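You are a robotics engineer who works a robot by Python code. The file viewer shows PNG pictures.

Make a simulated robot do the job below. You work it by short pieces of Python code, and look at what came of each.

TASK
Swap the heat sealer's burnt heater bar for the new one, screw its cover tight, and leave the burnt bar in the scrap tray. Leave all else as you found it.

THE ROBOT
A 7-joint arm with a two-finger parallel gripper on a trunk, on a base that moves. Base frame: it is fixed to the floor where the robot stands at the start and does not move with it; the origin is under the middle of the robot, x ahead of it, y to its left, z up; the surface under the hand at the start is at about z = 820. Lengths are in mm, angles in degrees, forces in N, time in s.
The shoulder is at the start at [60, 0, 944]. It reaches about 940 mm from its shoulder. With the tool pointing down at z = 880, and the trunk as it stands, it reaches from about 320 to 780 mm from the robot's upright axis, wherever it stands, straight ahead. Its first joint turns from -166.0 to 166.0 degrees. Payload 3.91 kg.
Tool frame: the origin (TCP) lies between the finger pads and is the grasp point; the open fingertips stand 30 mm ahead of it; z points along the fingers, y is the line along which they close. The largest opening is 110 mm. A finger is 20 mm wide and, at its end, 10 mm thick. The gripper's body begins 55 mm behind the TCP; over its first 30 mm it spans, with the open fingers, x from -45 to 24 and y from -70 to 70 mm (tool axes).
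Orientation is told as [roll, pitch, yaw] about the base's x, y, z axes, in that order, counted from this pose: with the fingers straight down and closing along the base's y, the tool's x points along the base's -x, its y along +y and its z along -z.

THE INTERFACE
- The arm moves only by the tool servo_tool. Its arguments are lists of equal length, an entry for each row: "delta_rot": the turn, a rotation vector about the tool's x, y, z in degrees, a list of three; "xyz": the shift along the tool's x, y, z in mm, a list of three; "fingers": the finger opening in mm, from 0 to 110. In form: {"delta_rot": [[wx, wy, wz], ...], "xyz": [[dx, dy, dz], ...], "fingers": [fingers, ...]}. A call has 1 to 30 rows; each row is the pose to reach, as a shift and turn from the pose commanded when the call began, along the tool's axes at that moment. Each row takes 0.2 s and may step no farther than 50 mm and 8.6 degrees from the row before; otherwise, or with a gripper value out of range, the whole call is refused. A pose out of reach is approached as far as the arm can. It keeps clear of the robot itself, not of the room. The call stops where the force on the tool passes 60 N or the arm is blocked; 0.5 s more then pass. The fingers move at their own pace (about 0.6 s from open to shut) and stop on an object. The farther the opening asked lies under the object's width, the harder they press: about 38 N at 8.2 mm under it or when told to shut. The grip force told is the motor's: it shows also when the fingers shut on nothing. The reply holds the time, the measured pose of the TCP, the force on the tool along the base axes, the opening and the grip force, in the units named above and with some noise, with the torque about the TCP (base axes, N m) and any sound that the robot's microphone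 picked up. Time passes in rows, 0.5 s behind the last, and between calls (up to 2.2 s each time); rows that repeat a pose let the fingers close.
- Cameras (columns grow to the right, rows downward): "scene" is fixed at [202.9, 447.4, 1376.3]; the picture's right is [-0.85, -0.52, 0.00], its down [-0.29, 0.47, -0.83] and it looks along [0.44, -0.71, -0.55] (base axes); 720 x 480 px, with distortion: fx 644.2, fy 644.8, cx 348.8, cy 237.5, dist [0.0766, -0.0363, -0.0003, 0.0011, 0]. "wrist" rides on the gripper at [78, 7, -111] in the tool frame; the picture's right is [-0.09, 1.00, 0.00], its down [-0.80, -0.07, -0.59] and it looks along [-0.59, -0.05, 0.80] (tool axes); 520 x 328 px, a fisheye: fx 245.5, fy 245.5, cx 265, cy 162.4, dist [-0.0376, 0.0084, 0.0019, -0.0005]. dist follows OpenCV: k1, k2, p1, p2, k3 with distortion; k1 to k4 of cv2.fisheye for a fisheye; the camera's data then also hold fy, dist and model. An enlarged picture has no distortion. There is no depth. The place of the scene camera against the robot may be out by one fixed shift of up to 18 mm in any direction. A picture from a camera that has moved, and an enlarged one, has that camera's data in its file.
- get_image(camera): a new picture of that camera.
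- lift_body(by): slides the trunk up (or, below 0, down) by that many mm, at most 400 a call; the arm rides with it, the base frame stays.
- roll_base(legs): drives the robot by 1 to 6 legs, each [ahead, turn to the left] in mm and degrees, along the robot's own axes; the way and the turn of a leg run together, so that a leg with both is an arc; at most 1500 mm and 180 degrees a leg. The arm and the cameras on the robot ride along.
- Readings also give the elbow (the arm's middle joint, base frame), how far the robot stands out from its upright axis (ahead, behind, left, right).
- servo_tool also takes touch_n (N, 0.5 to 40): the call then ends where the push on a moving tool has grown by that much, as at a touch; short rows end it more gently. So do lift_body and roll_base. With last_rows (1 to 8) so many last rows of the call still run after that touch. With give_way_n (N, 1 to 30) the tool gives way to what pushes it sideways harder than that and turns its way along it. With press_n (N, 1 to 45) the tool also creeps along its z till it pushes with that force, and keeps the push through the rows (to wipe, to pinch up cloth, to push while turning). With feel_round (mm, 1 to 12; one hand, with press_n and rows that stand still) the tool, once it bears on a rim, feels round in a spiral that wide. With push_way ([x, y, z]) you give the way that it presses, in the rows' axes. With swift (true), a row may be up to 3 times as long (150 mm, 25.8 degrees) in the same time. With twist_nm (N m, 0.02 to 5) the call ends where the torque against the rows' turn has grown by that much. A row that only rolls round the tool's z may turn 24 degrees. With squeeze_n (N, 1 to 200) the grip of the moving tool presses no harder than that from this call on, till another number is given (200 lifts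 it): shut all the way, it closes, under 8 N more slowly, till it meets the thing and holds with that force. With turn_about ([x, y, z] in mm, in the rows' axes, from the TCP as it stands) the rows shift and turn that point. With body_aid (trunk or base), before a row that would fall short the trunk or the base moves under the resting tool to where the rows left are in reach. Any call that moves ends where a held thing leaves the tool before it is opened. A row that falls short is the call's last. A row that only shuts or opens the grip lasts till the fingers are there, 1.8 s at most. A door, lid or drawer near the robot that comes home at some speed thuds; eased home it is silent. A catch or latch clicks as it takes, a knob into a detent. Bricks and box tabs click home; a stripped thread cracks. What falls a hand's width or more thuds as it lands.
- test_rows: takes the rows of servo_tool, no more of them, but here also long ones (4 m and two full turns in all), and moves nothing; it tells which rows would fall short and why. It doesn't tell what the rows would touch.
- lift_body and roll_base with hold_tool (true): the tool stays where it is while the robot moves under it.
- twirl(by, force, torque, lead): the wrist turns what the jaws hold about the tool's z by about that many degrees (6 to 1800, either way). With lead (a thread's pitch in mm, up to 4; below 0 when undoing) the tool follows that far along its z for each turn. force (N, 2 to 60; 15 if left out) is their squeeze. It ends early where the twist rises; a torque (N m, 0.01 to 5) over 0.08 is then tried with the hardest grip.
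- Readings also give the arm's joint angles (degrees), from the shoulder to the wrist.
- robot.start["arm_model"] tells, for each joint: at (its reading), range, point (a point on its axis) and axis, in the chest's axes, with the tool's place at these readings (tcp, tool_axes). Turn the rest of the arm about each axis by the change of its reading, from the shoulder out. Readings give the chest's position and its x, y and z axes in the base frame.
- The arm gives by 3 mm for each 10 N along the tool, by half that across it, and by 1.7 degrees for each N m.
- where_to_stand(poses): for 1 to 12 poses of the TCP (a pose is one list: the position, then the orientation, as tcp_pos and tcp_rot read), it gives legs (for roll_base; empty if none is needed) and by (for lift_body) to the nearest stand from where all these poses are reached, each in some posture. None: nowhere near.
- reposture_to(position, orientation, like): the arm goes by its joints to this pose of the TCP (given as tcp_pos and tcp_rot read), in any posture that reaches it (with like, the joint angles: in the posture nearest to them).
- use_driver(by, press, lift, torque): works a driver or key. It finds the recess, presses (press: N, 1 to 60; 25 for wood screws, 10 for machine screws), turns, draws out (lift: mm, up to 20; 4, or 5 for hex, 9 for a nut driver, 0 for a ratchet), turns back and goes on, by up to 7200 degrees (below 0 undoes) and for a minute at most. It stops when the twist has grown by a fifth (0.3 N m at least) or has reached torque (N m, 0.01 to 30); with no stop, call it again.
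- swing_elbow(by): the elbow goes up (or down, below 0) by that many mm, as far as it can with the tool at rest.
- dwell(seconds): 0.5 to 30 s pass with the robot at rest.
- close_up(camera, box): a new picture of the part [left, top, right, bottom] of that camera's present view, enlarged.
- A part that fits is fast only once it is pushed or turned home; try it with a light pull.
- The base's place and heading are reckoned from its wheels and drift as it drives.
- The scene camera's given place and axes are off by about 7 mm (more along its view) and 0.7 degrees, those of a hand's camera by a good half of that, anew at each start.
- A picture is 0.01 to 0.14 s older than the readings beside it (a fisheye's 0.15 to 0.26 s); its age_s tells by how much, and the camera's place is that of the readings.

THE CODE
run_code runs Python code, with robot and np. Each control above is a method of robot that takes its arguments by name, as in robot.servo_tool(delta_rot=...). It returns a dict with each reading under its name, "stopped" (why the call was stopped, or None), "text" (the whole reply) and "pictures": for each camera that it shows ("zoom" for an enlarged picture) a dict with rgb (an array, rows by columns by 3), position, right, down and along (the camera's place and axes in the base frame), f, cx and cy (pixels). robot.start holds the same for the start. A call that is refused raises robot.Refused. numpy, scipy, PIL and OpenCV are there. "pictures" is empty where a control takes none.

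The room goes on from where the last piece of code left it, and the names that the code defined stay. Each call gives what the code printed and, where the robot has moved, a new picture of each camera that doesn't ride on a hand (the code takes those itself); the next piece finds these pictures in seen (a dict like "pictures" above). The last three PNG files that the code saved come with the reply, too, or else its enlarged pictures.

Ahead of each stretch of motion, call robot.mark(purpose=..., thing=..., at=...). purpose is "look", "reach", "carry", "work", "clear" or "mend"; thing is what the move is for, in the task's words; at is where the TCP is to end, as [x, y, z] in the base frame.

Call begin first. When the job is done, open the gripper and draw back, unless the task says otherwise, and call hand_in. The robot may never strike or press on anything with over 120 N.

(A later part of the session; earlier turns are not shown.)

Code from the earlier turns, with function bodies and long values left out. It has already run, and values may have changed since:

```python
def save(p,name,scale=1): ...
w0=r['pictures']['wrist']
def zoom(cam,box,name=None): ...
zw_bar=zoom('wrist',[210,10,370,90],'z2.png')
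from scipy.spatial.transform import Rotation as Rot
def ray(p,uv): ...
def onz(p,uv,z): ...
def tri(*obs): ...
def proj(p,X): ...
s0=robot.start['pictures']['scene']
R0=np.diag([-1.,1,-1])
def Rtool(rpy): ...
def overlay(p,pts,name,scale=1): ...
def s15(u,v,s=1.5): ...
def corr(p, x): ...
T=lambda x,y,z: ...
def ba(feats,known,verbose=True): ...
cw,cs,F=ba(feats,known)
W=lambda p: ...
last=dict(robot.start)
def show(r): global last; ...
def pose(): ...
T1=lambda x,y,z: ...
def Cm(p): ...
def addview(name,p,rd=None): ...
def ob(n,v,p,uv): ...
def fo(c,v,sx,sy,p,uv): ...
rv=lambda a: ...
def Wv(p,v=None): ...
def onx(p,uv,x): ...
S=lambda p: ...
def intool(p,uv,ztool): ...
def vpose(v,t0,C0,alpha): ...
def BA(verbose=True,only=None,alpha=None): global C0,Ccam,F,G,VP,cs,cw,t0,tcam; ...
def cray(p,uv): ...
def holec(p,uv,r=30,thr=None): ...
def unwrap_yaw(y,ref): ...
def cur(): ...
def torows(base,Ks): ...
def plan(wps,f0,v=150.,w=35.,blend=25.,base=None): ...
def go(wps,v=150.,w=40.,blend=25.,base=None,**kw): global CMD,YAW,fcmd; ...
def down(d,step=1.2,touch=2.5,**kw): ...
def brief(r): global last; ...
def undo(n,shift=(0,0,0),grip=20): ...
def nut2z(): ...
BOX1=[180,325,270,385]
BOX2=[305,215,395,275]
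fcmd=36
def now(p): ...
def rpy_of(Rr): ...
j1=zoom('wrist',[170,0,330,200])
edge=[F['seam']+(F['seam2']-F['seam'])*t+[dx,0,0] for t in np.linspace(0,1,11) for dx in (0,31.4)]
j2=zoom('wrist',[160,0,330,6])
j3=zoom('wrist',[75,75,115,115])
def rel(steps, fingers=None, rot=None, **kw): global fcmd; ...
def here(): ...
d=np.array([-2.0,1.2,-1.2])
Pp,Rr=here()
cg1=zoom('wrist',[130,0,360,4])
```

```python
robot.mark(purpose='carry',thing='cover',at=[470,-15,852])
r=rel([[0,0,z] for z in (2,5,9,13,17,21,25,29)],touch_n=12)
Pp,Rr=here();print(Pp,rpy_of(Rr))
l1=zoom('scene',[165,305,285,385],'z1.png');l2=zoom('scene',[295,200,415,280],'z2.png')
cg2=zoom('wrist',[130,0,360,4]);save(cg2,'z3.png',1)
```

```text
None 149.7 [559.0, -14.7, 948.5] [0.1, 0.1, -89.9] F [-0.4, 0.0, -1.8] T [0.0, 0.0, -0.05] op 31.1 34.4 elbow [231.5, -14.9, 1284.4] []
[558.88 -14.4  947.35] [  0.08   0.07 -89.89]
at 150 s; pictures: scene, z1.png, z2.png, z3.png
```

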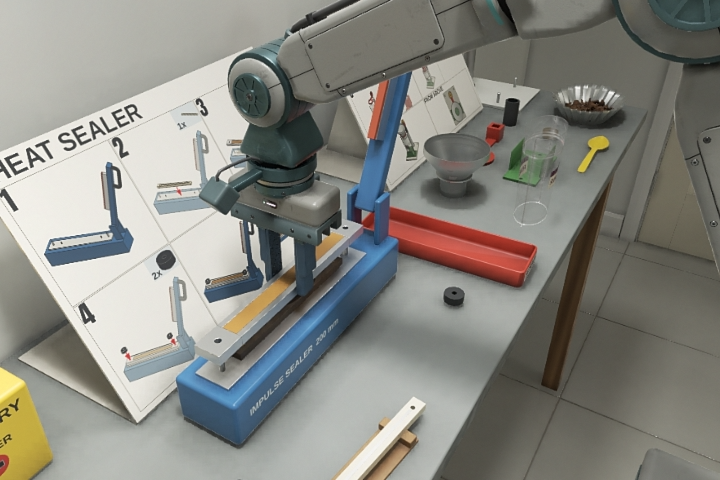

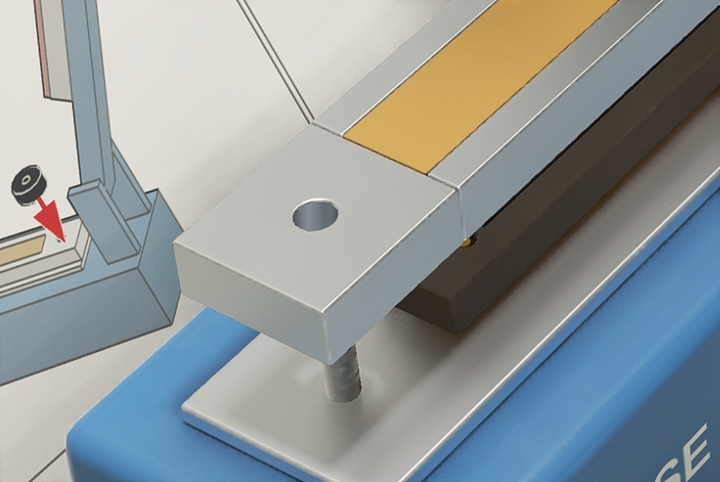

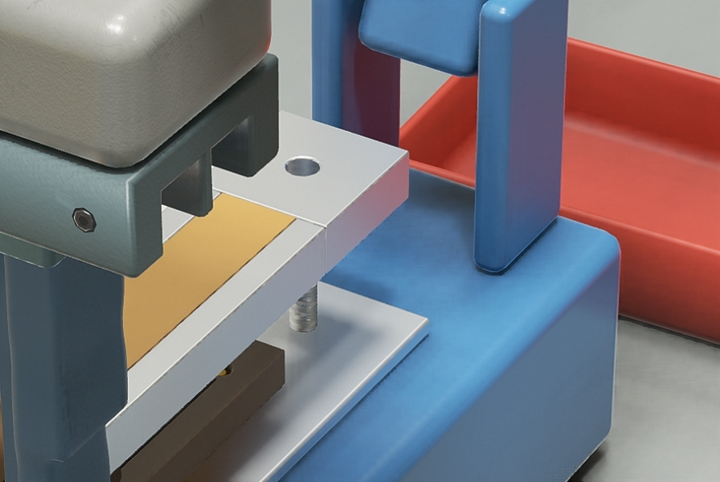

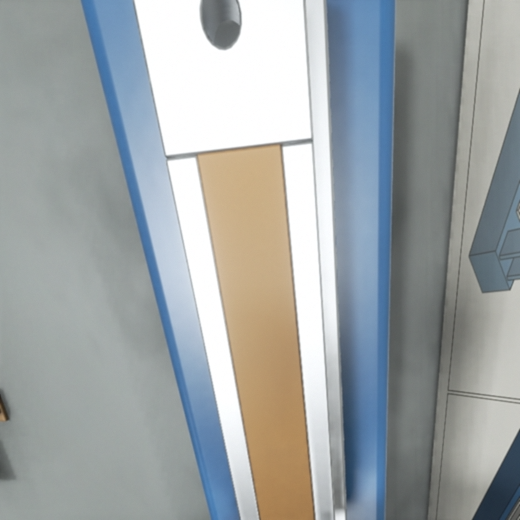

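```python
COVER_UP=(Pp,Rr)
robot.mark(purpose='carry',thing='cover',at=[466,-14.5,852])
r=go([((466,-14.5,947),-89.9,22),((466,-14.5,858),-89.9,22)],v=130,blend=35,base=(Pp-[0,0,0.7],rpy_of(Rr)))
r=down(12,touch=3)
Pp,Rr=here();print(Pp,rpy_of(Rr));COVER_SET=(Pp,Rr)
BOXP1=[200,305,290,365];BOXP2=[295,225,385,285]
ref_b1=zoom('scene',BOXP1,'z1.png');ref_b2=zoom('scene',BOXP2,'z2.png')
```

```text
{'stopped': None, 'time_s': 151.9, 'tcp_pos': [465.6, -14.2, 856.7], 'tcp_rot': [-0.2, 0.0, -89.9], 'force': [1.2, -0.4, -0.9], 'wrist_torque': [0.0, 0.02, 0.04], 'opening': 31.1, 'grip_force': 34.2, 'joint angles': [7.9, 16.8, 6.7, 121.6, -2.9, 41.9, 90.7], "joints allow a turn about the tool's z of": [140.0, -320.0]}
{'stopped': "stopped in row 7: the force on the tool changed by as much as was asked; the commanded pose now lies on the row's line, as far along as the tool got", 'time_s': 153.9, 'tcp_pos': [466.9, -12.7, 851.2], 'tcp_rot': [-0.1, 0.1, -89.9], 'force': [-0.4, -0.6, 1.6], 'wrist_torque': [-0.27, 0.0, -0.05], 'opening': 31.1, 'grip_force': 34.1, 'joint angles': [7.7, 17.5, 6.6, 121.7, -2.9, 41.1, 90.7], "joints allow a turn about the tool's z of": [140.0, -320.0], 'stopped in row 7': "the force on the tool changed by as much as was asked; the commanded pose now lies on the row's line, as far along as the tool got"}
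[466.23 -12.86 851.41] [ -0.09   0.03 -89.93]
at 154 s; pictures: scene, z1.png, z2.png
```

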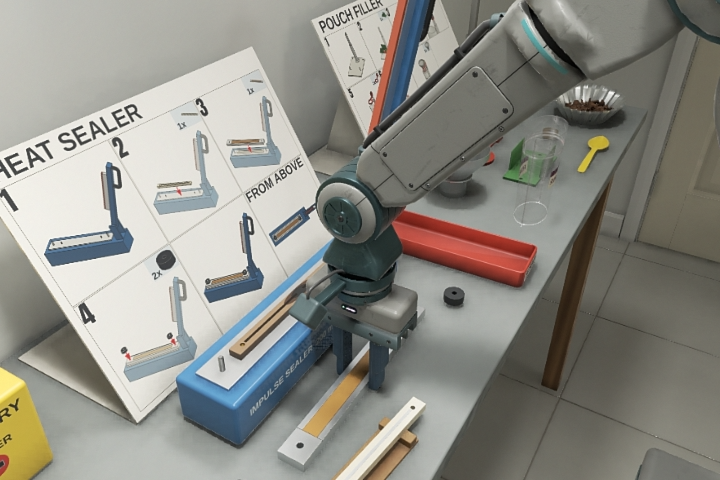

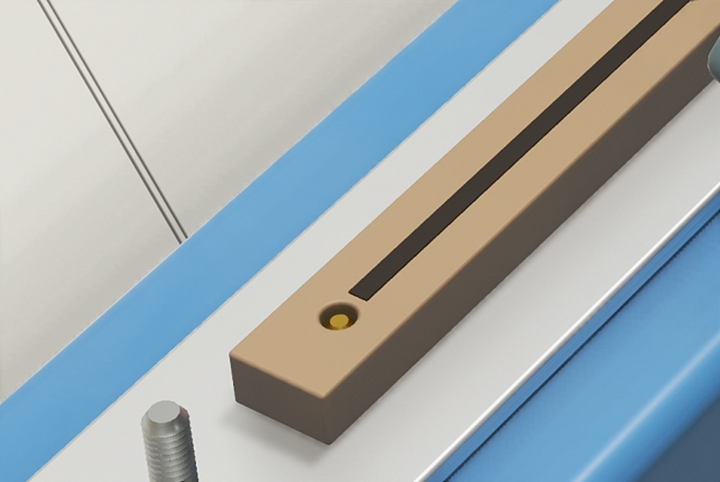

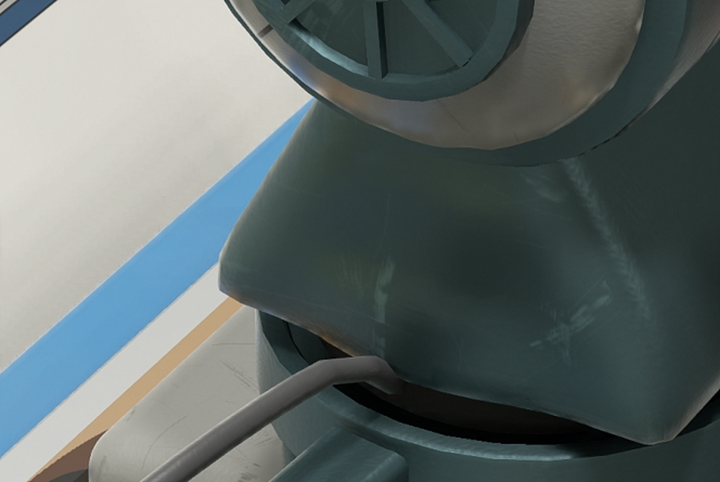

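```python
print('pin top',onx(S(ref_b1),(340,321),560.1),'hole',onx(S(ref_b1),(339,316),560.1),'stud',onx(S(ref_b1),(163,411),560.0))
robot.mark(purpose='clear',thing='cover',at=[466,-13,900])
r=rel([[0,0,0]],fingers=43)
robot.mark(purpose='reach',thing='burnt heater bar',at=[560,-15.3,917.5])
r=go([((466,-13,895),-89.9,43),((470,-13,950),-89.9,38),((560,-15.3,950),-89.85,30),((560,-15.3,919),-89.85,30)],v=140,blend=20,base=(Pp-[0,0,0.5],rpy_of(Rr)))
Pp,Rr=here();print(Pp,rpy_of(Rr))
m1=zoom('wrist',[200,0,290,4]);save(m1,'z1.png',1.5);addview('v6',m1)
m2=zoom('wrist',[170,0,330,200]);save(m2,'z2.png',1.5)
ref_b2=zoom('scene',BOXP2,'z3.png')
```

```text
pin top [560.1   71.48 893.36] hole [560.1   71.55 894.3 ] stud [560.   104.74 904.66]
None 154.5 [466.1, -14.6, 851.1] [-0.1, 0.0, -89.9] F [0.0, -0.1, -0.2] T [0.0, 0.0, -0.04] op 43.4 0.1 elbow [209.7, -17.5, 1296.0] []
{'stopped': None, 'time_s': 157.0, 'tcp_pos': [560.3, -16.9, 921.0], 'tcp_rot': [-0.1, 0.0, -89.9], 'force': [-0.3, 0.0, 0.1], 'wrist_torque': [0.02, -0.02, 0.01], 'opening': 30.4, 'grip_force': 0.1, 'joint angles': [6.3, 23.2, 5.6, 98.9, -2.6, 58.0, 90.1], "joints allow a turn about the tool's z of": [90.0, -310.0]}
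[559.96 -17.14 920.95] [ -0.09   0.02 -89.88]
v6 cam in tool [  77.79    6.64 -112.11] [-27.56 -30.13  91.51]
at 157 s; pictures: scene, z1.png, z2.png, z3.png
```

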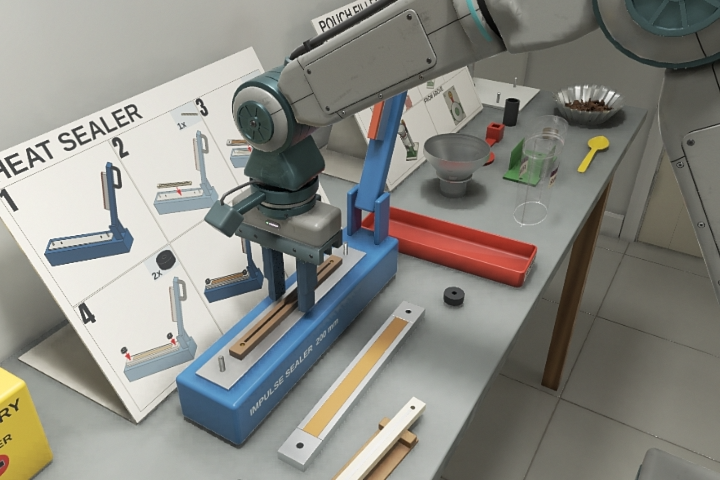

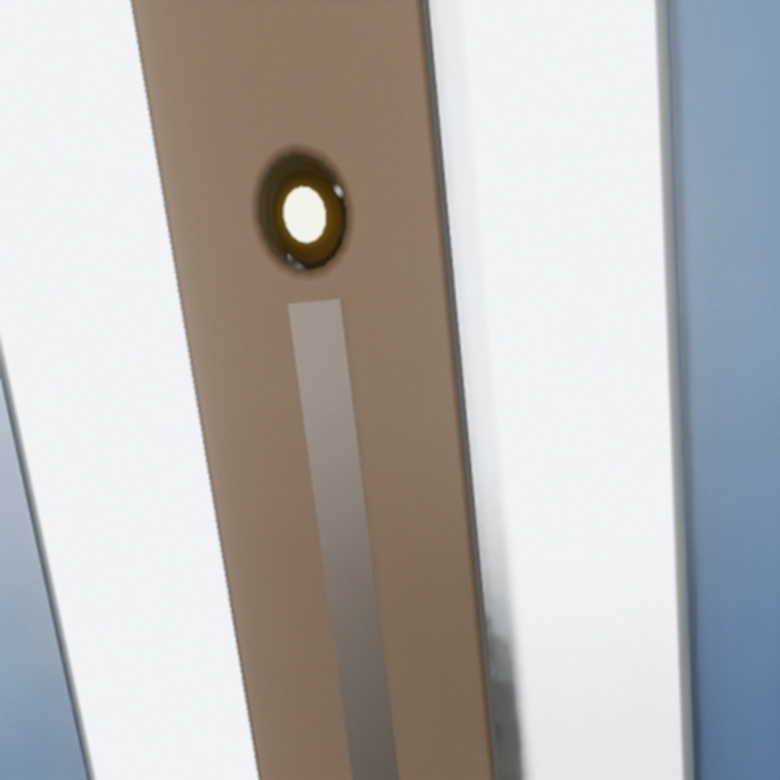

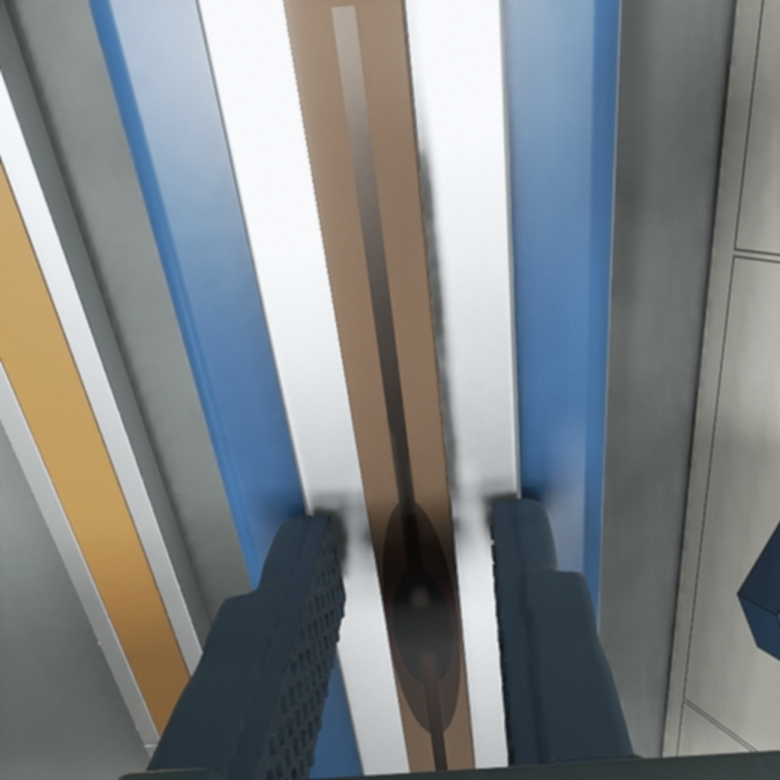

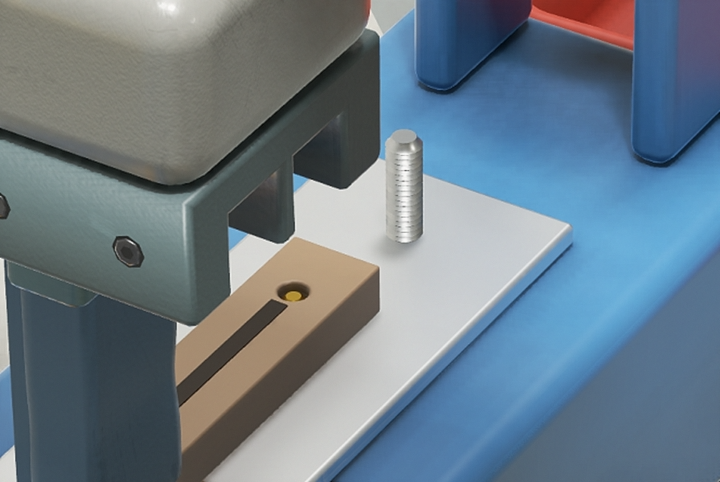

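```python
ob('pin1','v6',m1,s15(304.5,214.5));ob('pin1','s',ref_b1,(340,321))
ob('oh1','v6',m1,s15(302.5,210));ob('oh1','s',ref_b1,(339,316))
LEVEL=[['nut1','nut2'],['cc_n','cc_f','cc2_n','seam2','seam2f','seam'],['pl','pl2'],['bh','bc1']]
BA(only=['nut1','nut2','pin1','oh1','bh','bc1','pl','cc_n'])
print('pin2',onz(S(ref_b2),(293,296),F['pin1'][2]),'hole2',onz(S(ref_b2),(292.5,292),F['oh1'][2]))
st1=onx(S(ref_b1),(163,411),F['nut1'][0]);print('stud1',st1,'stud2',onz(S(ref_b2),(404,135),st1[2]))
print('tray corners',tri((S(s0),(524,272)),(Wv(w0,'v0'),(84,71))),tri((S(s0),(537,247)),(Wv(w0,'v0'),(57,84))))
t1=zoom('scene',[350,170,560,310],'z1.png')
```

```text
cost 44.7 w [ 7.84 -0.36  4.9   0.05  0.07 -0.38] s [ 2.04 10.77 11.32  0.1   0.21  0.17] G [ 0.95  9.83 29.91] tcam [  74.87   14.72 -108.  ]
v0 [-0.12  0.23 -0.4   0.22 -0.13 -0.05]
v1 [-0.53  0.03  0.41 -0.13  0.35  0.01]
v2 [ 0.69 -0.02 -0.09 -0.01 -0.01  0.02]
v3 [ 0.16 -0.02 -0.33 -0.01 -0.01  0.02]
v4 [-0.34  0.04  0.08  0.    0.02  0.01]
v5 [ 0.27 -0.19  0.37 -0.05  0.05  0.11]
v6 [-0.07 -0.06  0.   -0.    0.    0.01]
nut1 [560.03 105.03 912.36] [0.39 0.29 0.72]
cc_n [544.28 121.42 897.68] [0.39 0.32 0.69]
pl [538.44 121.41 885.  ] [0.44 0.32 0.78]
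bh [388.2   11.39 841.2 ] [0.45 0.47 0.81]
bc1 [394.4   -2.25 841.14] [0.43 0.48 0.81]
nut2 [ 560.84 -135.54  912.36] [0.42 0.48 0.7 ]
pin1 [559.73  72.02 893.89] [0.42 0.44 0.83]
oh1 [559.74  72.11 894.83] [0.42 0.44 0.83]
pin2 [ 560.39 -101.94  893.89] hole2 [ 560.31 -101.69  894.83]
stud1 [560.03 104.84 904.64] stud2 [ 560.75 -135.53  904.64]
tray corners (array([ 359.61, -228.  ,  875.08]), [4.26, 4.26]) (array([ 368.55, -333.3 ,  849.2 ]), [0.39, 0.39])
at 157 s; pictures: z1.png
```

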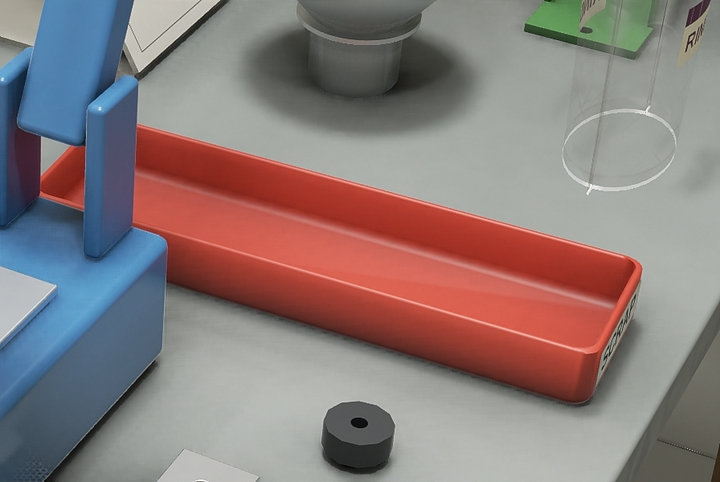

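```python
q=S(t1)
ft=onz(q,(588,405),820);print('foot',ft,'rim above',onx(q,(596,355),ft[0]-2))
for z in (846,849):
    print(z,[onz(q,uv,z)[:2] for uv in [(597,356),(644,260),(137,124),(167,236),(38,190)]])
    print('  far end',[onz(Wv(robot.start['pictures'].get('wrist',w0),'v4'),uv,z)[:2] for uv in [(366,118.5),(403,160)]])
print('clear tube base',onz(q,(619,149),820),onz(q,(676,150),820))
print('funnel base',onz(q,(353,72),820))
fb=onz(q,(353,72),820);print('funnel top',onx(S(s0),(457,148),fb[0]));zt=onx(S(s0),(457,148),fb[0])[2];print(onz(S(s0),(424,148),zt))
tb=onz(q,(619,149),820);print('tube top',onx(S(s0),(543,146),tb[0]))
print('nut2 on table',onz(q,(359.5,423),834))
print('sealer arm top side',onx(S(seen['scene']),(432,2),546),onx(S(seen['scene']),(410,80),546),onx(S(seen['scene']),(390,160),546))
```

```text
foot [ 365.02 -271.17  820.  ] rim above [ 363.02 -260.31  852.23]
846 [array([ 364.43, -268.5 ]), array([ 369.56, -342.84]), array([ 600.31, -331.06]), array([ 545.92, -256.6 ]), array([ 610.36, -259.55])]
  far end [array([ 612.77, -240.44]), array([ 614.83, -325.28])]
849 [array([ 363.49, -264.36]), array([ 368.59, -338.26]), array([ 598.  , -326.55]), array([ 543.93, -252.52]), array([ 607.99, -255.46])]
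  far end [array([ 612.93, -238.41]), array([ 614.97, -322.1 ])]
clear tube base [ 416.84 -467.03  820.  ] [ 393.79 -479.99  820.  ]
funnel base [ 552.9  -470.14  820.  ]
funnel top [ 552.9  -470.8   899.59]
[ 599.05 -443.24  899.59]
tube top [ 416.84 -467.66  937.31]
nut2 on table [ 431.43 -196.75  834.  ]
sealer arm top side [ 546.   -316.03 1160.73] [ 546.   -266.79 1078.11] [ 546.   -221.2   986.94]
at 157 s; pictures: none, as the robot has not moved
```

```python
PIN1=F['pin1'].copy();PIN2=onz(S(ref_b2),(293,296),F['pin1'][2]);ST1=st1;ST2=onz(S(ref_b2),(404,135),st1[2])
d=np.array([0.0,1.2,-3.0])
r=rel([d*0.6,d,d],fingers=[26,22,8])
Pp,Rr=here();print(Pp,rpy_of(Rr));OLD_GRIP=(Pp,Rr)
og1=zoom('wrist',[200,0,290,4]);save(og1,'z1.png',1)
robot.mark(purpose='carry',thing='burnt heater bar',at=[476,-295,855])
if np.linalg.norm(r['force'])<6:
    r=rel([[0,0,z] for z in (2,5,9,13,17)],touch_n=10)
    Pp,Rr=here();print(Pp,rpy_of(Rr))
    og2=zoom('wrist',[200,0,290,4]);save(og2,'z2.png',1)
    zoom('scene',[205,240,385,360],'z3.png')
```

```text
None 158.1 [561.0, -15.7, 918.5] [-0.1, 0.0, -89.9] F [-0.4, -0.3, 0.1] T [0.13, 0.01, 0.04] op 15.2 33.2 elbow [245.7, -16.5, 1278.5] []
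[560.39 -15.66 917.45] [ -0.07   0.02 -89.87]
None 159.6 [560.6, -15.3, 935.2] [0.0, 0.0, -89.9] F [0.0, 0.2, 0.5] T [0.0, 0.02, 0.0] op 15.2 33.6 elbow [239.1, -14.8, 1281.5] []
[560.71 -14.98 934.88] [ -0.02   0.03 -89.9 ]
at 160 s; pictures: scene, z1.png, z2.png, z3.png
```

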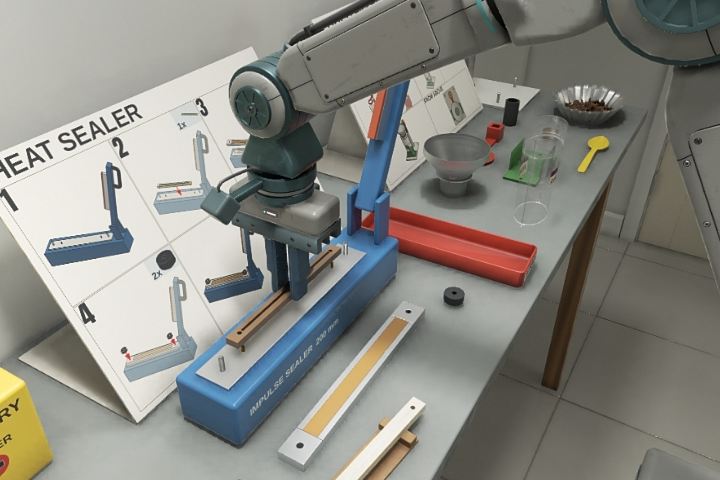

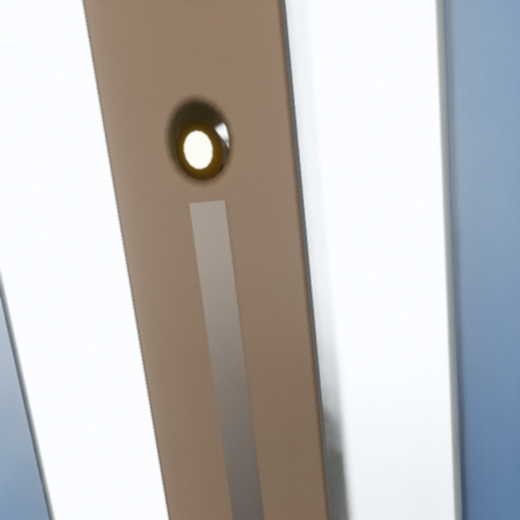

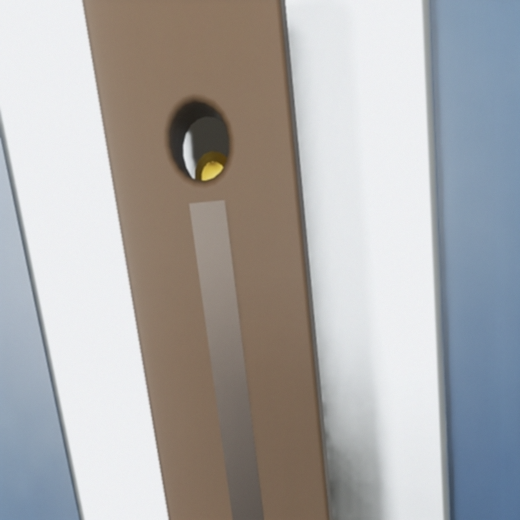

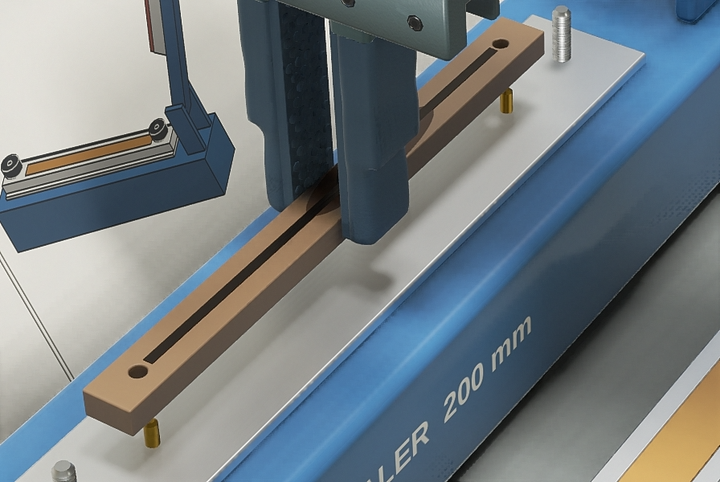

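```python
OLD_UP=(Pp,Rr)
from scipy.spatial import cKDTree
def boxpts(lo,hi,s=5): 
    g=np.meshgrid(*[np.linspace(a,b,max(2,int((b-a)/s)+1)) for a,b in zip(lo,hi)]);return np.array([x.ravel() for x in g]).T
u=np.array([0,-np.sin(np.radians(25)),np.cos(np.radians(25))]);nrm=np.array([0,u[2],-u[1]])
armp=boxpts([-16,-24,0],[16,0,310]);padp=boxpts([-8,0,90],[8,26,290]);hp=boxpts([-8,-65,180],[8,-24,300])
OBST=np.vstack([np.array([561,-181,927])+p[:,:1]*[1,0,0]+p[:,1:2]*nrm+p[:,2:]*u for p in(armp,padp,hp)]+[boxpts([536,-207,880],[586,-176,951]),boxpts([520,-215,820],[600,135,881],8),boxpts([388,-497,820],[446,-438,940],8),boxpts([498,-525,820],[608,-415,902],10)])
tree=cKDTree(OBST)
HAND=np.vstack([boxpts([-24,-70,-105],[24,70,-55],8),boxpts([-45,-22,-110],[-24,22,-55],8),boxpts([-50,-62,-255],[50,62,-150],12),boxpts([-40,-40,-150],[40,40,-105],12),boxpts([62,-12,-145],[110,35,-100],10),boxpts([-10,-30,-55],[10,30,30],8)])
def clear(Ks,held=None):
    out=[]
    for a,b in zip(Ks[:-1],Ks[1:]):
        m=[]
        for t in (0.33,0.66,1):
            k=a+(b-a)*t;Rr=Rtool(k[3:6]);m.append([tree.query(k[:3]+H@Rr.T)[0].min() for H in ([HAND] if held is None else [HAND,held])])
        out.append(np.min(m,0))
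    return np.array(out).round().T
BAR=boxpts([-101,-8,22],[101,8,33])
wps=[((560,-15,948),-89.9,8),((465,-60,948),-80,8),((435,-200,935),-48,8),((452,-290,920),-8,8),((476,-295,905),4,8),((476,-295,888),4,8)]
base=(Pp,rpy_of(Rr))
rows,Ks=plan(wps,8,150,38,25,base);c=clear(Ks+[np.r_[476,-295,855,0,0,4,8]],BAR);print(c)
if c.min()>12:
    r=go(wps,150,38,25,base)
    t2=zoom('scene',[350,170,560,310],'z1.png');save(robot.get_image(camera='wrist')['pictures']['wrist'],'w1.png',2)
```

```text
[[34. 37. 37. 37. 42. 46. 48. 52. 49. 43. 39. 37. 37. 36. 33. 24. 18. 18. 18.]
 [31. 34. 34. 36. 41. 36. 33. 34. 40. 47. 50. 53. 58. 65. 71. 69. 65. 65. 65.]]
{'stopped': None, 'time_s': 163.8, 'tcp_pos': [475.1, -296.6, 888.3], 'tcp_rot': [0.0, 0.1, 3.7], 'force': [-0.6, -0.4, -0.1], 'wrist_torque': [-0.01, -0.04, -0.01], 'opening': 15.2, 'grip_force': 33.2, 'joint angles': [42.2, 26.9, 8.9, 99.2, -5.0, 54.5, -35.1], "joints allow a turn about the tool's z of": [260.0, -180.0]}
at 164 s; pictures: scene, z1.png, w1.png
```

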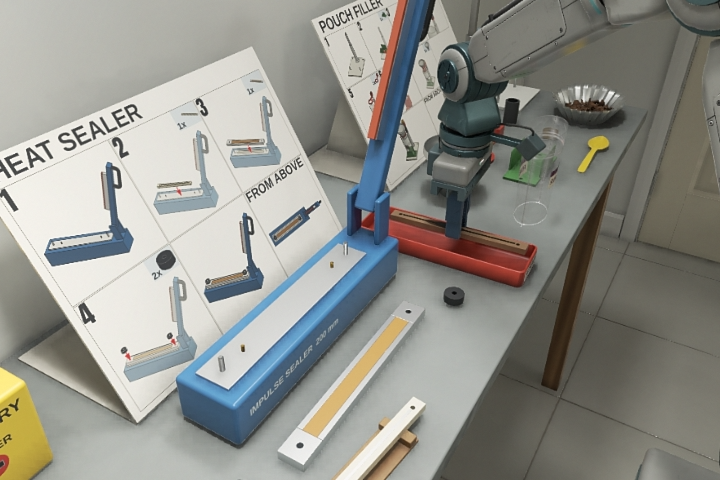

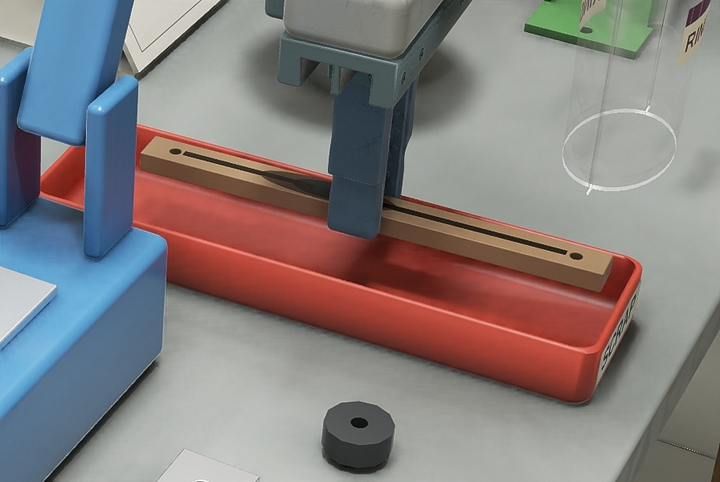

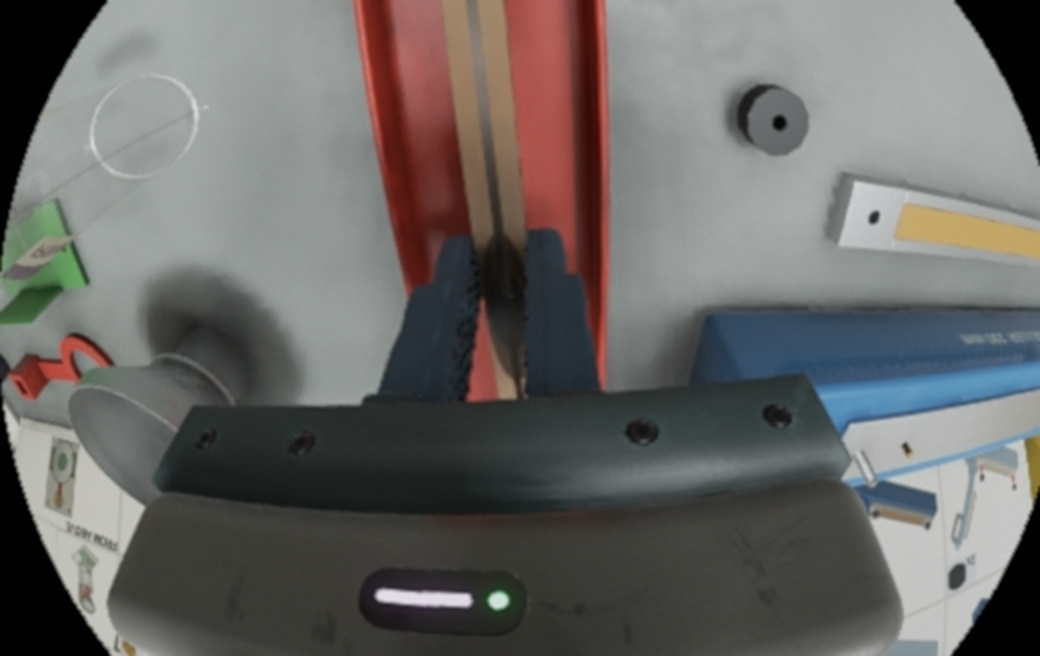

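```python
bare1=zoom('scene',BOXP1,'z1.png');bare2=zoom('scene',BOXP2,'z2.png')
bst1=zoom('scene',BOX1);bst2=zoom('scene',BOX2)
steps=[[1.5,0.5,-4],[3,1,-9],[4,1.5,-14],[4,1.5,-19],[4,1.5,-24],[4,1.5,-27]]+[[4,1.5,-27-1.5*i] for i in range(1,10)]
r=rel(steps,touch_n=3)
zoom('scene',[350,170,560,310],'z3.png')
```

```text
stopped in row 11: the force on the tool changed by as much as was asked; the commanded pose now lies on the row's line, as far along as the tool got 166.6 [480.6, -293.3, 856.5] [0.0, 0.1, 3.7] F [-0.8, -0.6, 0.5] T [-0.05, -0.12, 0.0] op 15.2 33.2 elbow [230.6, -141.4, 1256.7] []
at 167 s; pictures: scene, z1.png, z2.png, z3.png
```

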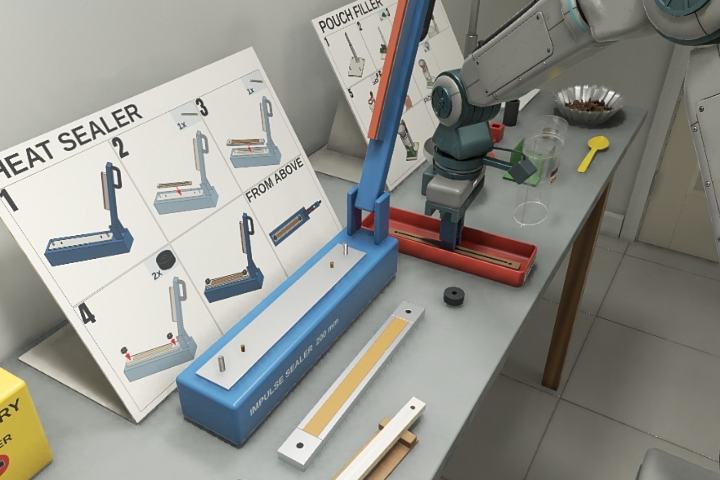

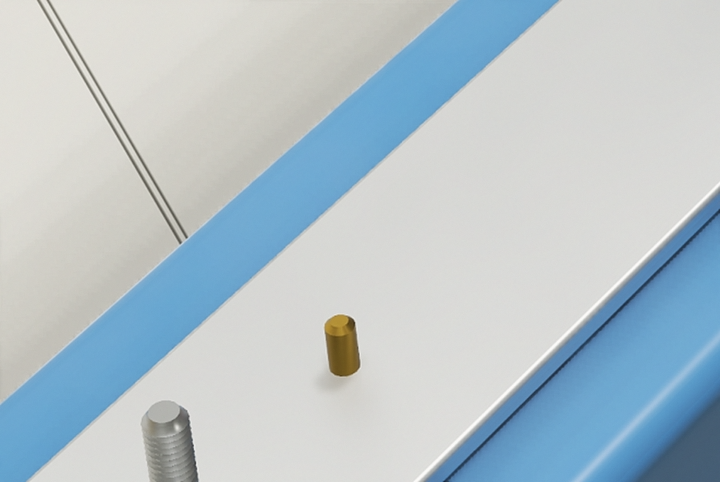

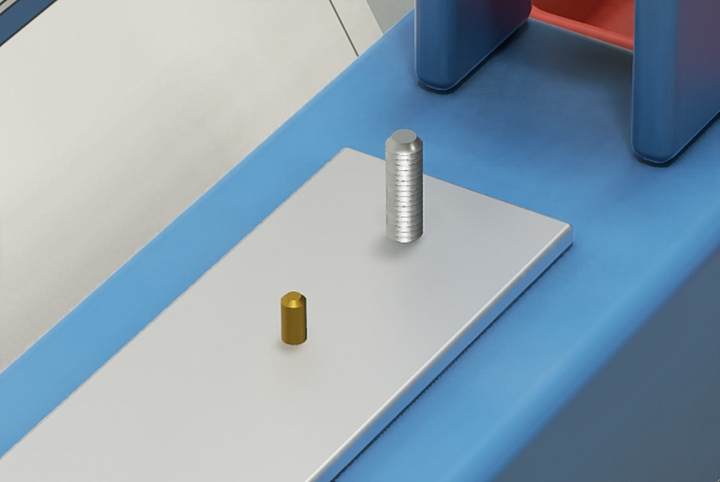

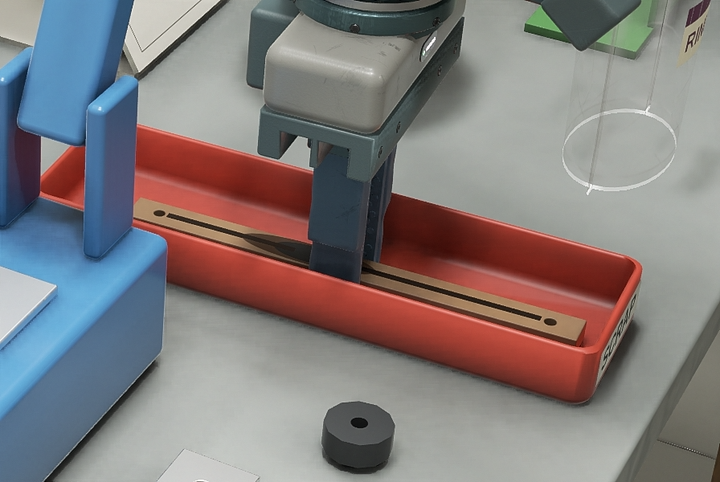

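```python
hA=F['bh'];hB=onz(Wv(zw_bar,'v0'),(422,304),hA[2]);print(hA,hB,np.linalg.norm(hB-hA))
cen=(hA+hB)/2;yawb=-90-np.degrees(np.arctan2(hB[0]-hA[0],hB[1]-hA[1]));print(cen,yawb)
robot.mark(purpose='clear',thing='burnt heater bar',at=[476,-294,900])
r=rel([[0,0,0]],fingers=26)
robot.mark(purpose='reach',thing='new heater bar',at=[float(cen[0]),float(cen[1]),864])
wps=[((478,-294,895),3.7,26),((435,-240,925),-15,28),((cen[0],cen[1]-20,920),yawb+6,30),((cen[0],cen[1],876),yawb,30)]
rows,Ks=plan(wps,26,180,40,20);c=clear(Ks);print(c)
r=go(wps,180,40,20)
Pp,Rr=here();print(Pp,rpy_of(Rr))
n1=zoom('wrist',[200,0,290,4]);overlay(Wv(n1,(Pp,Rr)),[hB],'z1.png',1);addview('v7',n1)
n2=zoom('wrist',[170,0,330,200]);overlay(Wv(n2,(Pp,Rr)),[hA+(hB-hA)*t for t in np.linspace(0,1,9)],'z2.png',1.5)
```

```text
[388.2   11.39 841.2 ] [410.35 184.04 841.2 ] 174.06589420837108
[399.28  97.71 841.2 ] -97.3110492518944
None 167.2 [479.7, -293.2, 856.5] [0.0, 0.0, 4.1] F [-0.1, 0.4, 0.9] T [-0.01, 0.0, 0.0] op 25.9 0.0 elbow [229.3, -141.8, 1257.2] []
[[16. 22. 36. 52. 61. 64. 69. 72. 73. 76. 78. 82. 86. 89. 77. 70.]]
{'stopped': None, 'time_s': 171.1, 'tcp_pos': [399.5, 96.7, 874.7], 'tcp_rot': [-0.1, -0.1, -97.4], 'force': [0.2, 0.8, 0.3], 'wrist_torque': [-0.01, -0.03, 0.01], 'opening': 28.9, 'grip_force': 0.1, 'joint angles': [0.5, 8.6, 17.5, 129.9, -3.8, 42.1, 117.2], "joints allow a turn about the tool's z of": [60.0, -350.0]}
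[399.12  96.74 875.67] [ -0.1   -0.08 -97.48]
v7 cam in tool [  78.03    6.58 -114.15] [-27.52 -30.19  91.68]
at 171 s; pictures: scene, z1.png, z2.png
```

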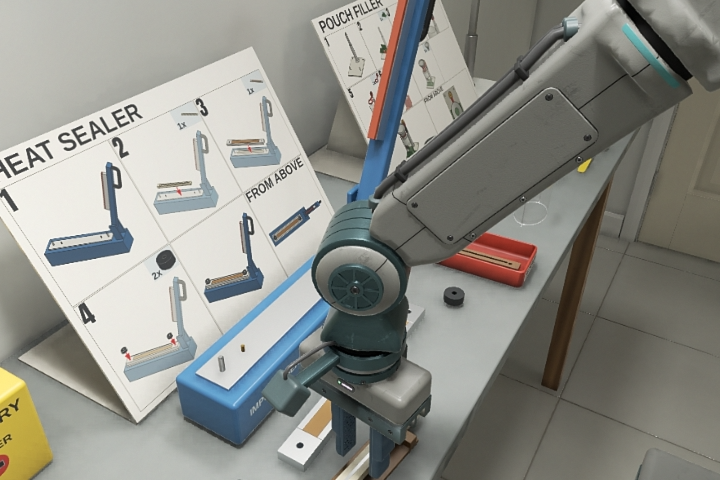

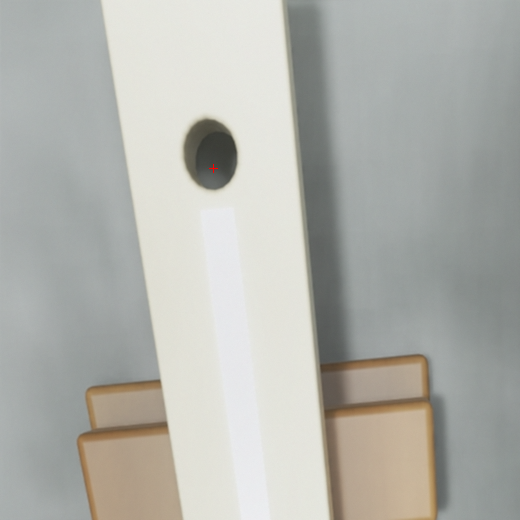

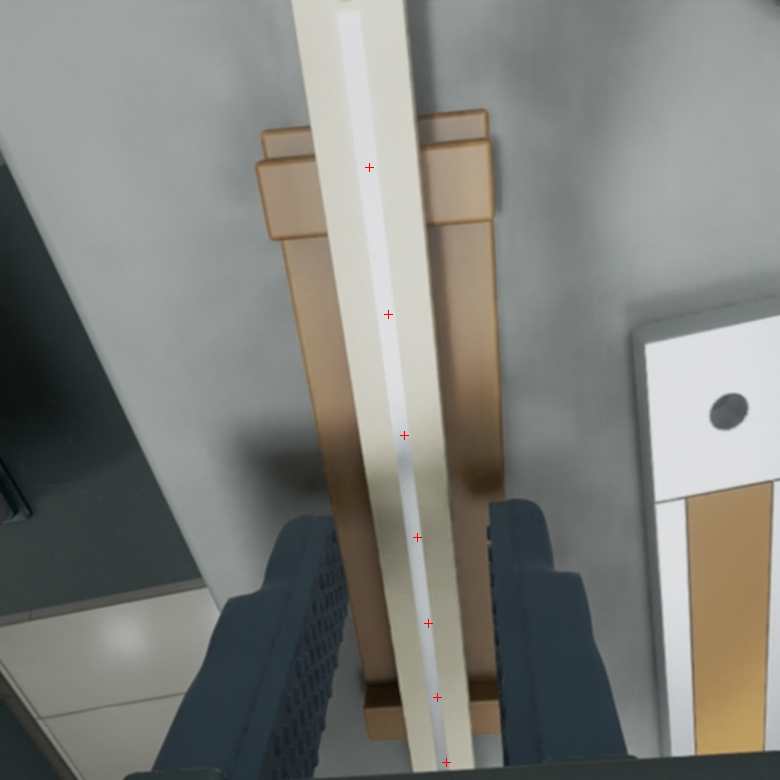

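```python
ho=intool(og2,(199,140),23.0);hn=intool(n1,(210,154),34.5);print(ho,hn)
d=Rr@np.array([hn[0]-87.0,0.0,11.3]);print(d)
r=rel([d*0.3,d*0.75,d,d],fingers=[29,26,22,8])
Pp,Rr=here();print(Pp,rpy_of(Rr));NEW_GRIP=(Pp,Rr)
ng1=zoom('wrist',[200,0,290,4]);save(ng1,'z1.png',1)
ng2=zoom('wrist',[215,105,295,165]);save(ng2,'z2.png',1)
```

```text
[88.91  0.11 23.  ] [89.1  -0.33 34.5 ]
[  0.25   2.07 -11.3 ]
None 172.7 [400.7, 97.0, 864.9] [-0.1, -0.1, -97.4] F [0.2, -0.2, 0.1] T [-0.04, 0.0, -0.02] op 15.2 33.5 elbow [164.3, 8.9, 1311.7] []
[400.32  97.44 864.57] [ -0.06  -0.08 -97.42]
at 173 s; pictures: scene, z1.png, z2.png
```

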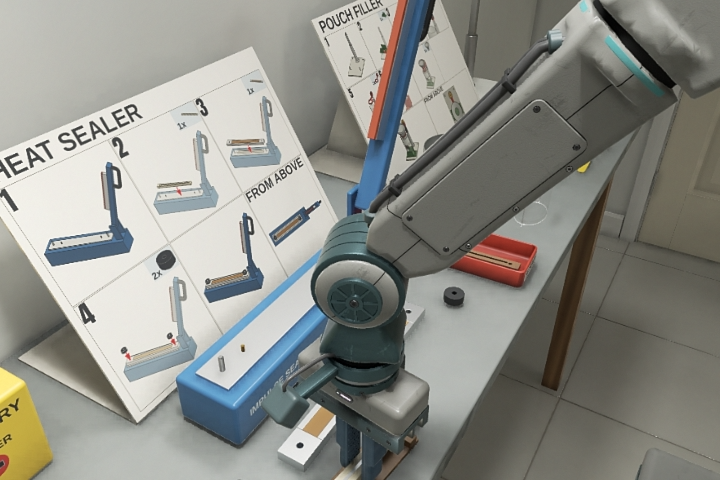

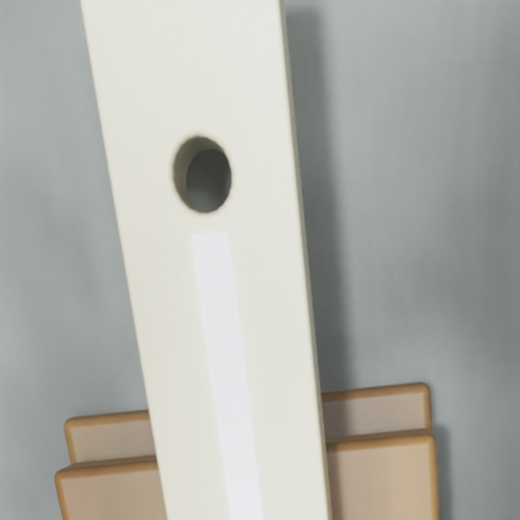

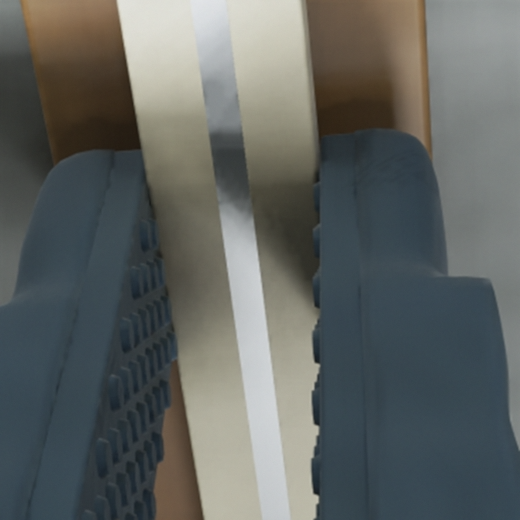

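```python
hn=intool(ng1,(202,174),23.3);pin_t=intool(og1,(198,150),24.0);print(hn,pin_t)
tgt=OLD_GRIP[0]+OLD_GRIP[1]@np.array([pin_t[0]-hn[0],pin_t[1]-hn[1],0]);print(tgt)
robot.mark(purpose='carry',thing='new heater bar',at=[float(tgt[0]),float(tgt[1]),918])
wps=[((Pp[0],Pp[1],905),-97.4,8),((450,60,955),-94,8),((tgt[0],tgt[1],955),-89.83,8),((tgt[0],tgt[1],932),-89.83,8)]
r=go(wps,130,40,18,base=(Pp,rpy_of(Rr)))
Pp,Rr=here();print(Pp,rpy_of(Rr))
p1=zoom('scene',BOXP1,'z1.png');p2=zoom('scene',BOXP2,'z2.png');p3=zoom('wrist',[200,0,290,4]);save(p3,'z3.png',1)
```

```text
[86.75 -0.05 23.3 ] [88.39 -0.2  24.  ]
[560.24 -14.02 917.45]
{'stopped': None, 'time_s': 175.8, 'tcp_pos': [561.3, -12.5, 933.2], 'tcp_rot': [0.0, 0.2, -90.0], 'force': [-0.2, -0.6, -0.4], 'wrist_torque': [-0.02, 0.01, 0.04], 'opening': 15.2, 'grip_force': 33.4, 'joint angles': [12.0, 22.6, 13.4, 98.2, -5.7, 59.8, 93.2], "joints allow a turn about the tool's z of": [90.0, -310.0]}
[560.17 -13.   932.82] [  0.01   0.17 -89.95]
at 176 s; pictures: scene, z1.png, z2.png, z3.png
```

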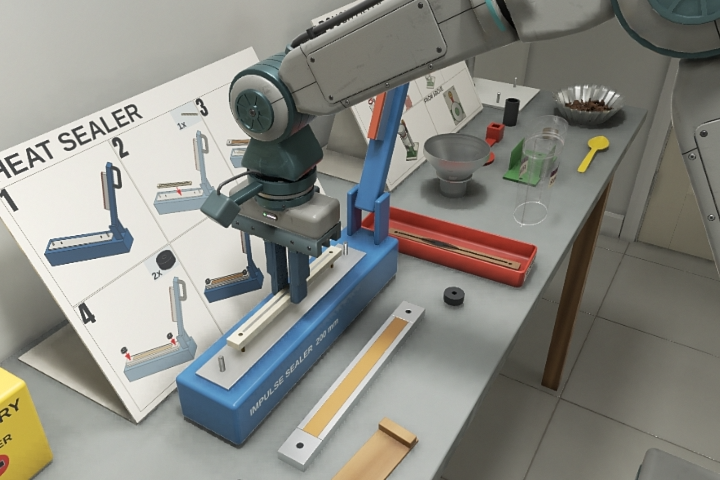

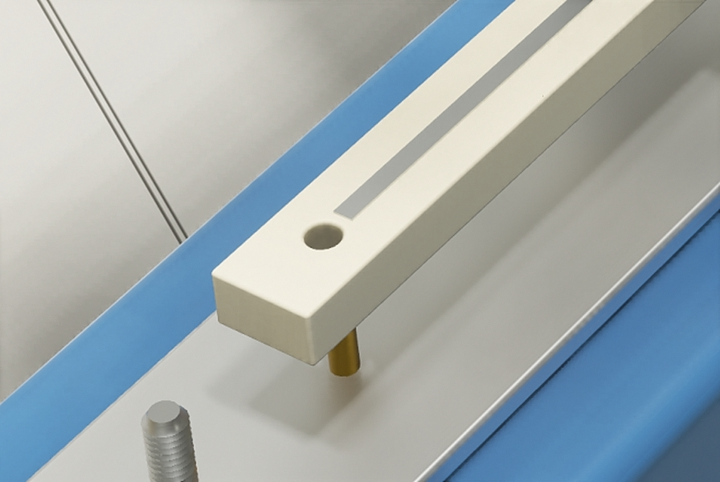

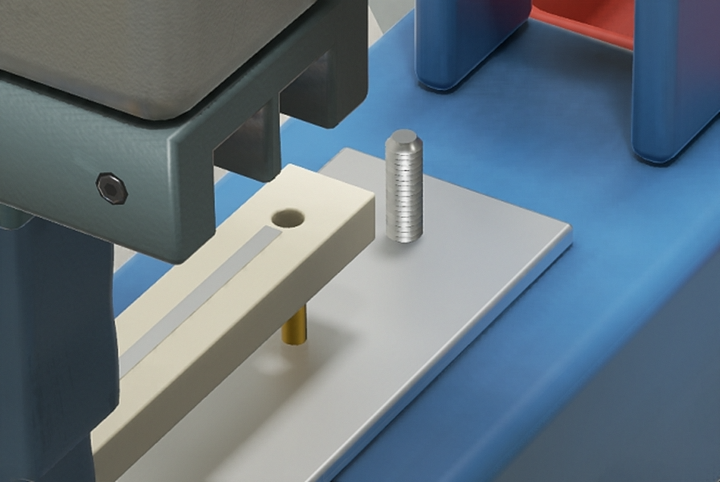

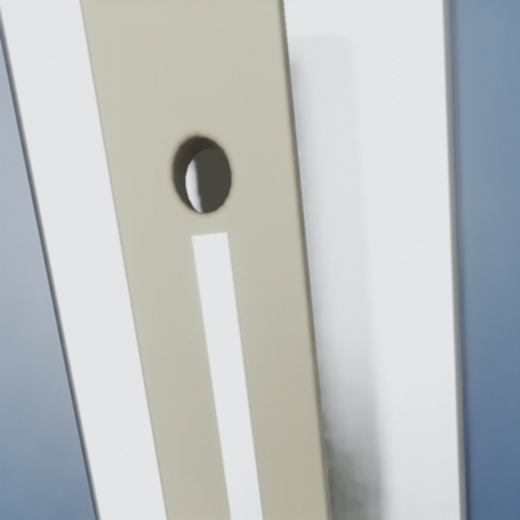

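```python
WIDE=[130,0,360,4]
p4=zoom('wrist',WIDE);overlay(Wv(p4,(Pp,Rr)),[ST1,PIN1],'z1.png',2)
print(proj(Wv(p4,(Pp,Rr)),ST1))
H1=holec(p1,(323,236))[0];H2=holec(p2,(288,218),r=24)[0];print(H1,H2)
for z in (908.5,909.5,910.5): print(z,onz(S(p1),H1,z)-PIN1,onz(S(p2),H2,z)-PIN2)
```

```text
[230.51  59.01]
[322.94 236.59] [287.62 218.37]
908.5 [ 0.79  0.38 14.61] [ 0.57  0.22 14.61]
909.5 [-0.    1.2  15.61] [-0.22  1.43 15.61]
910.5 [-0.79  2.02 16.61] [-1.01  2.63 16.61]
at 176 s; pictures: z1.png
```

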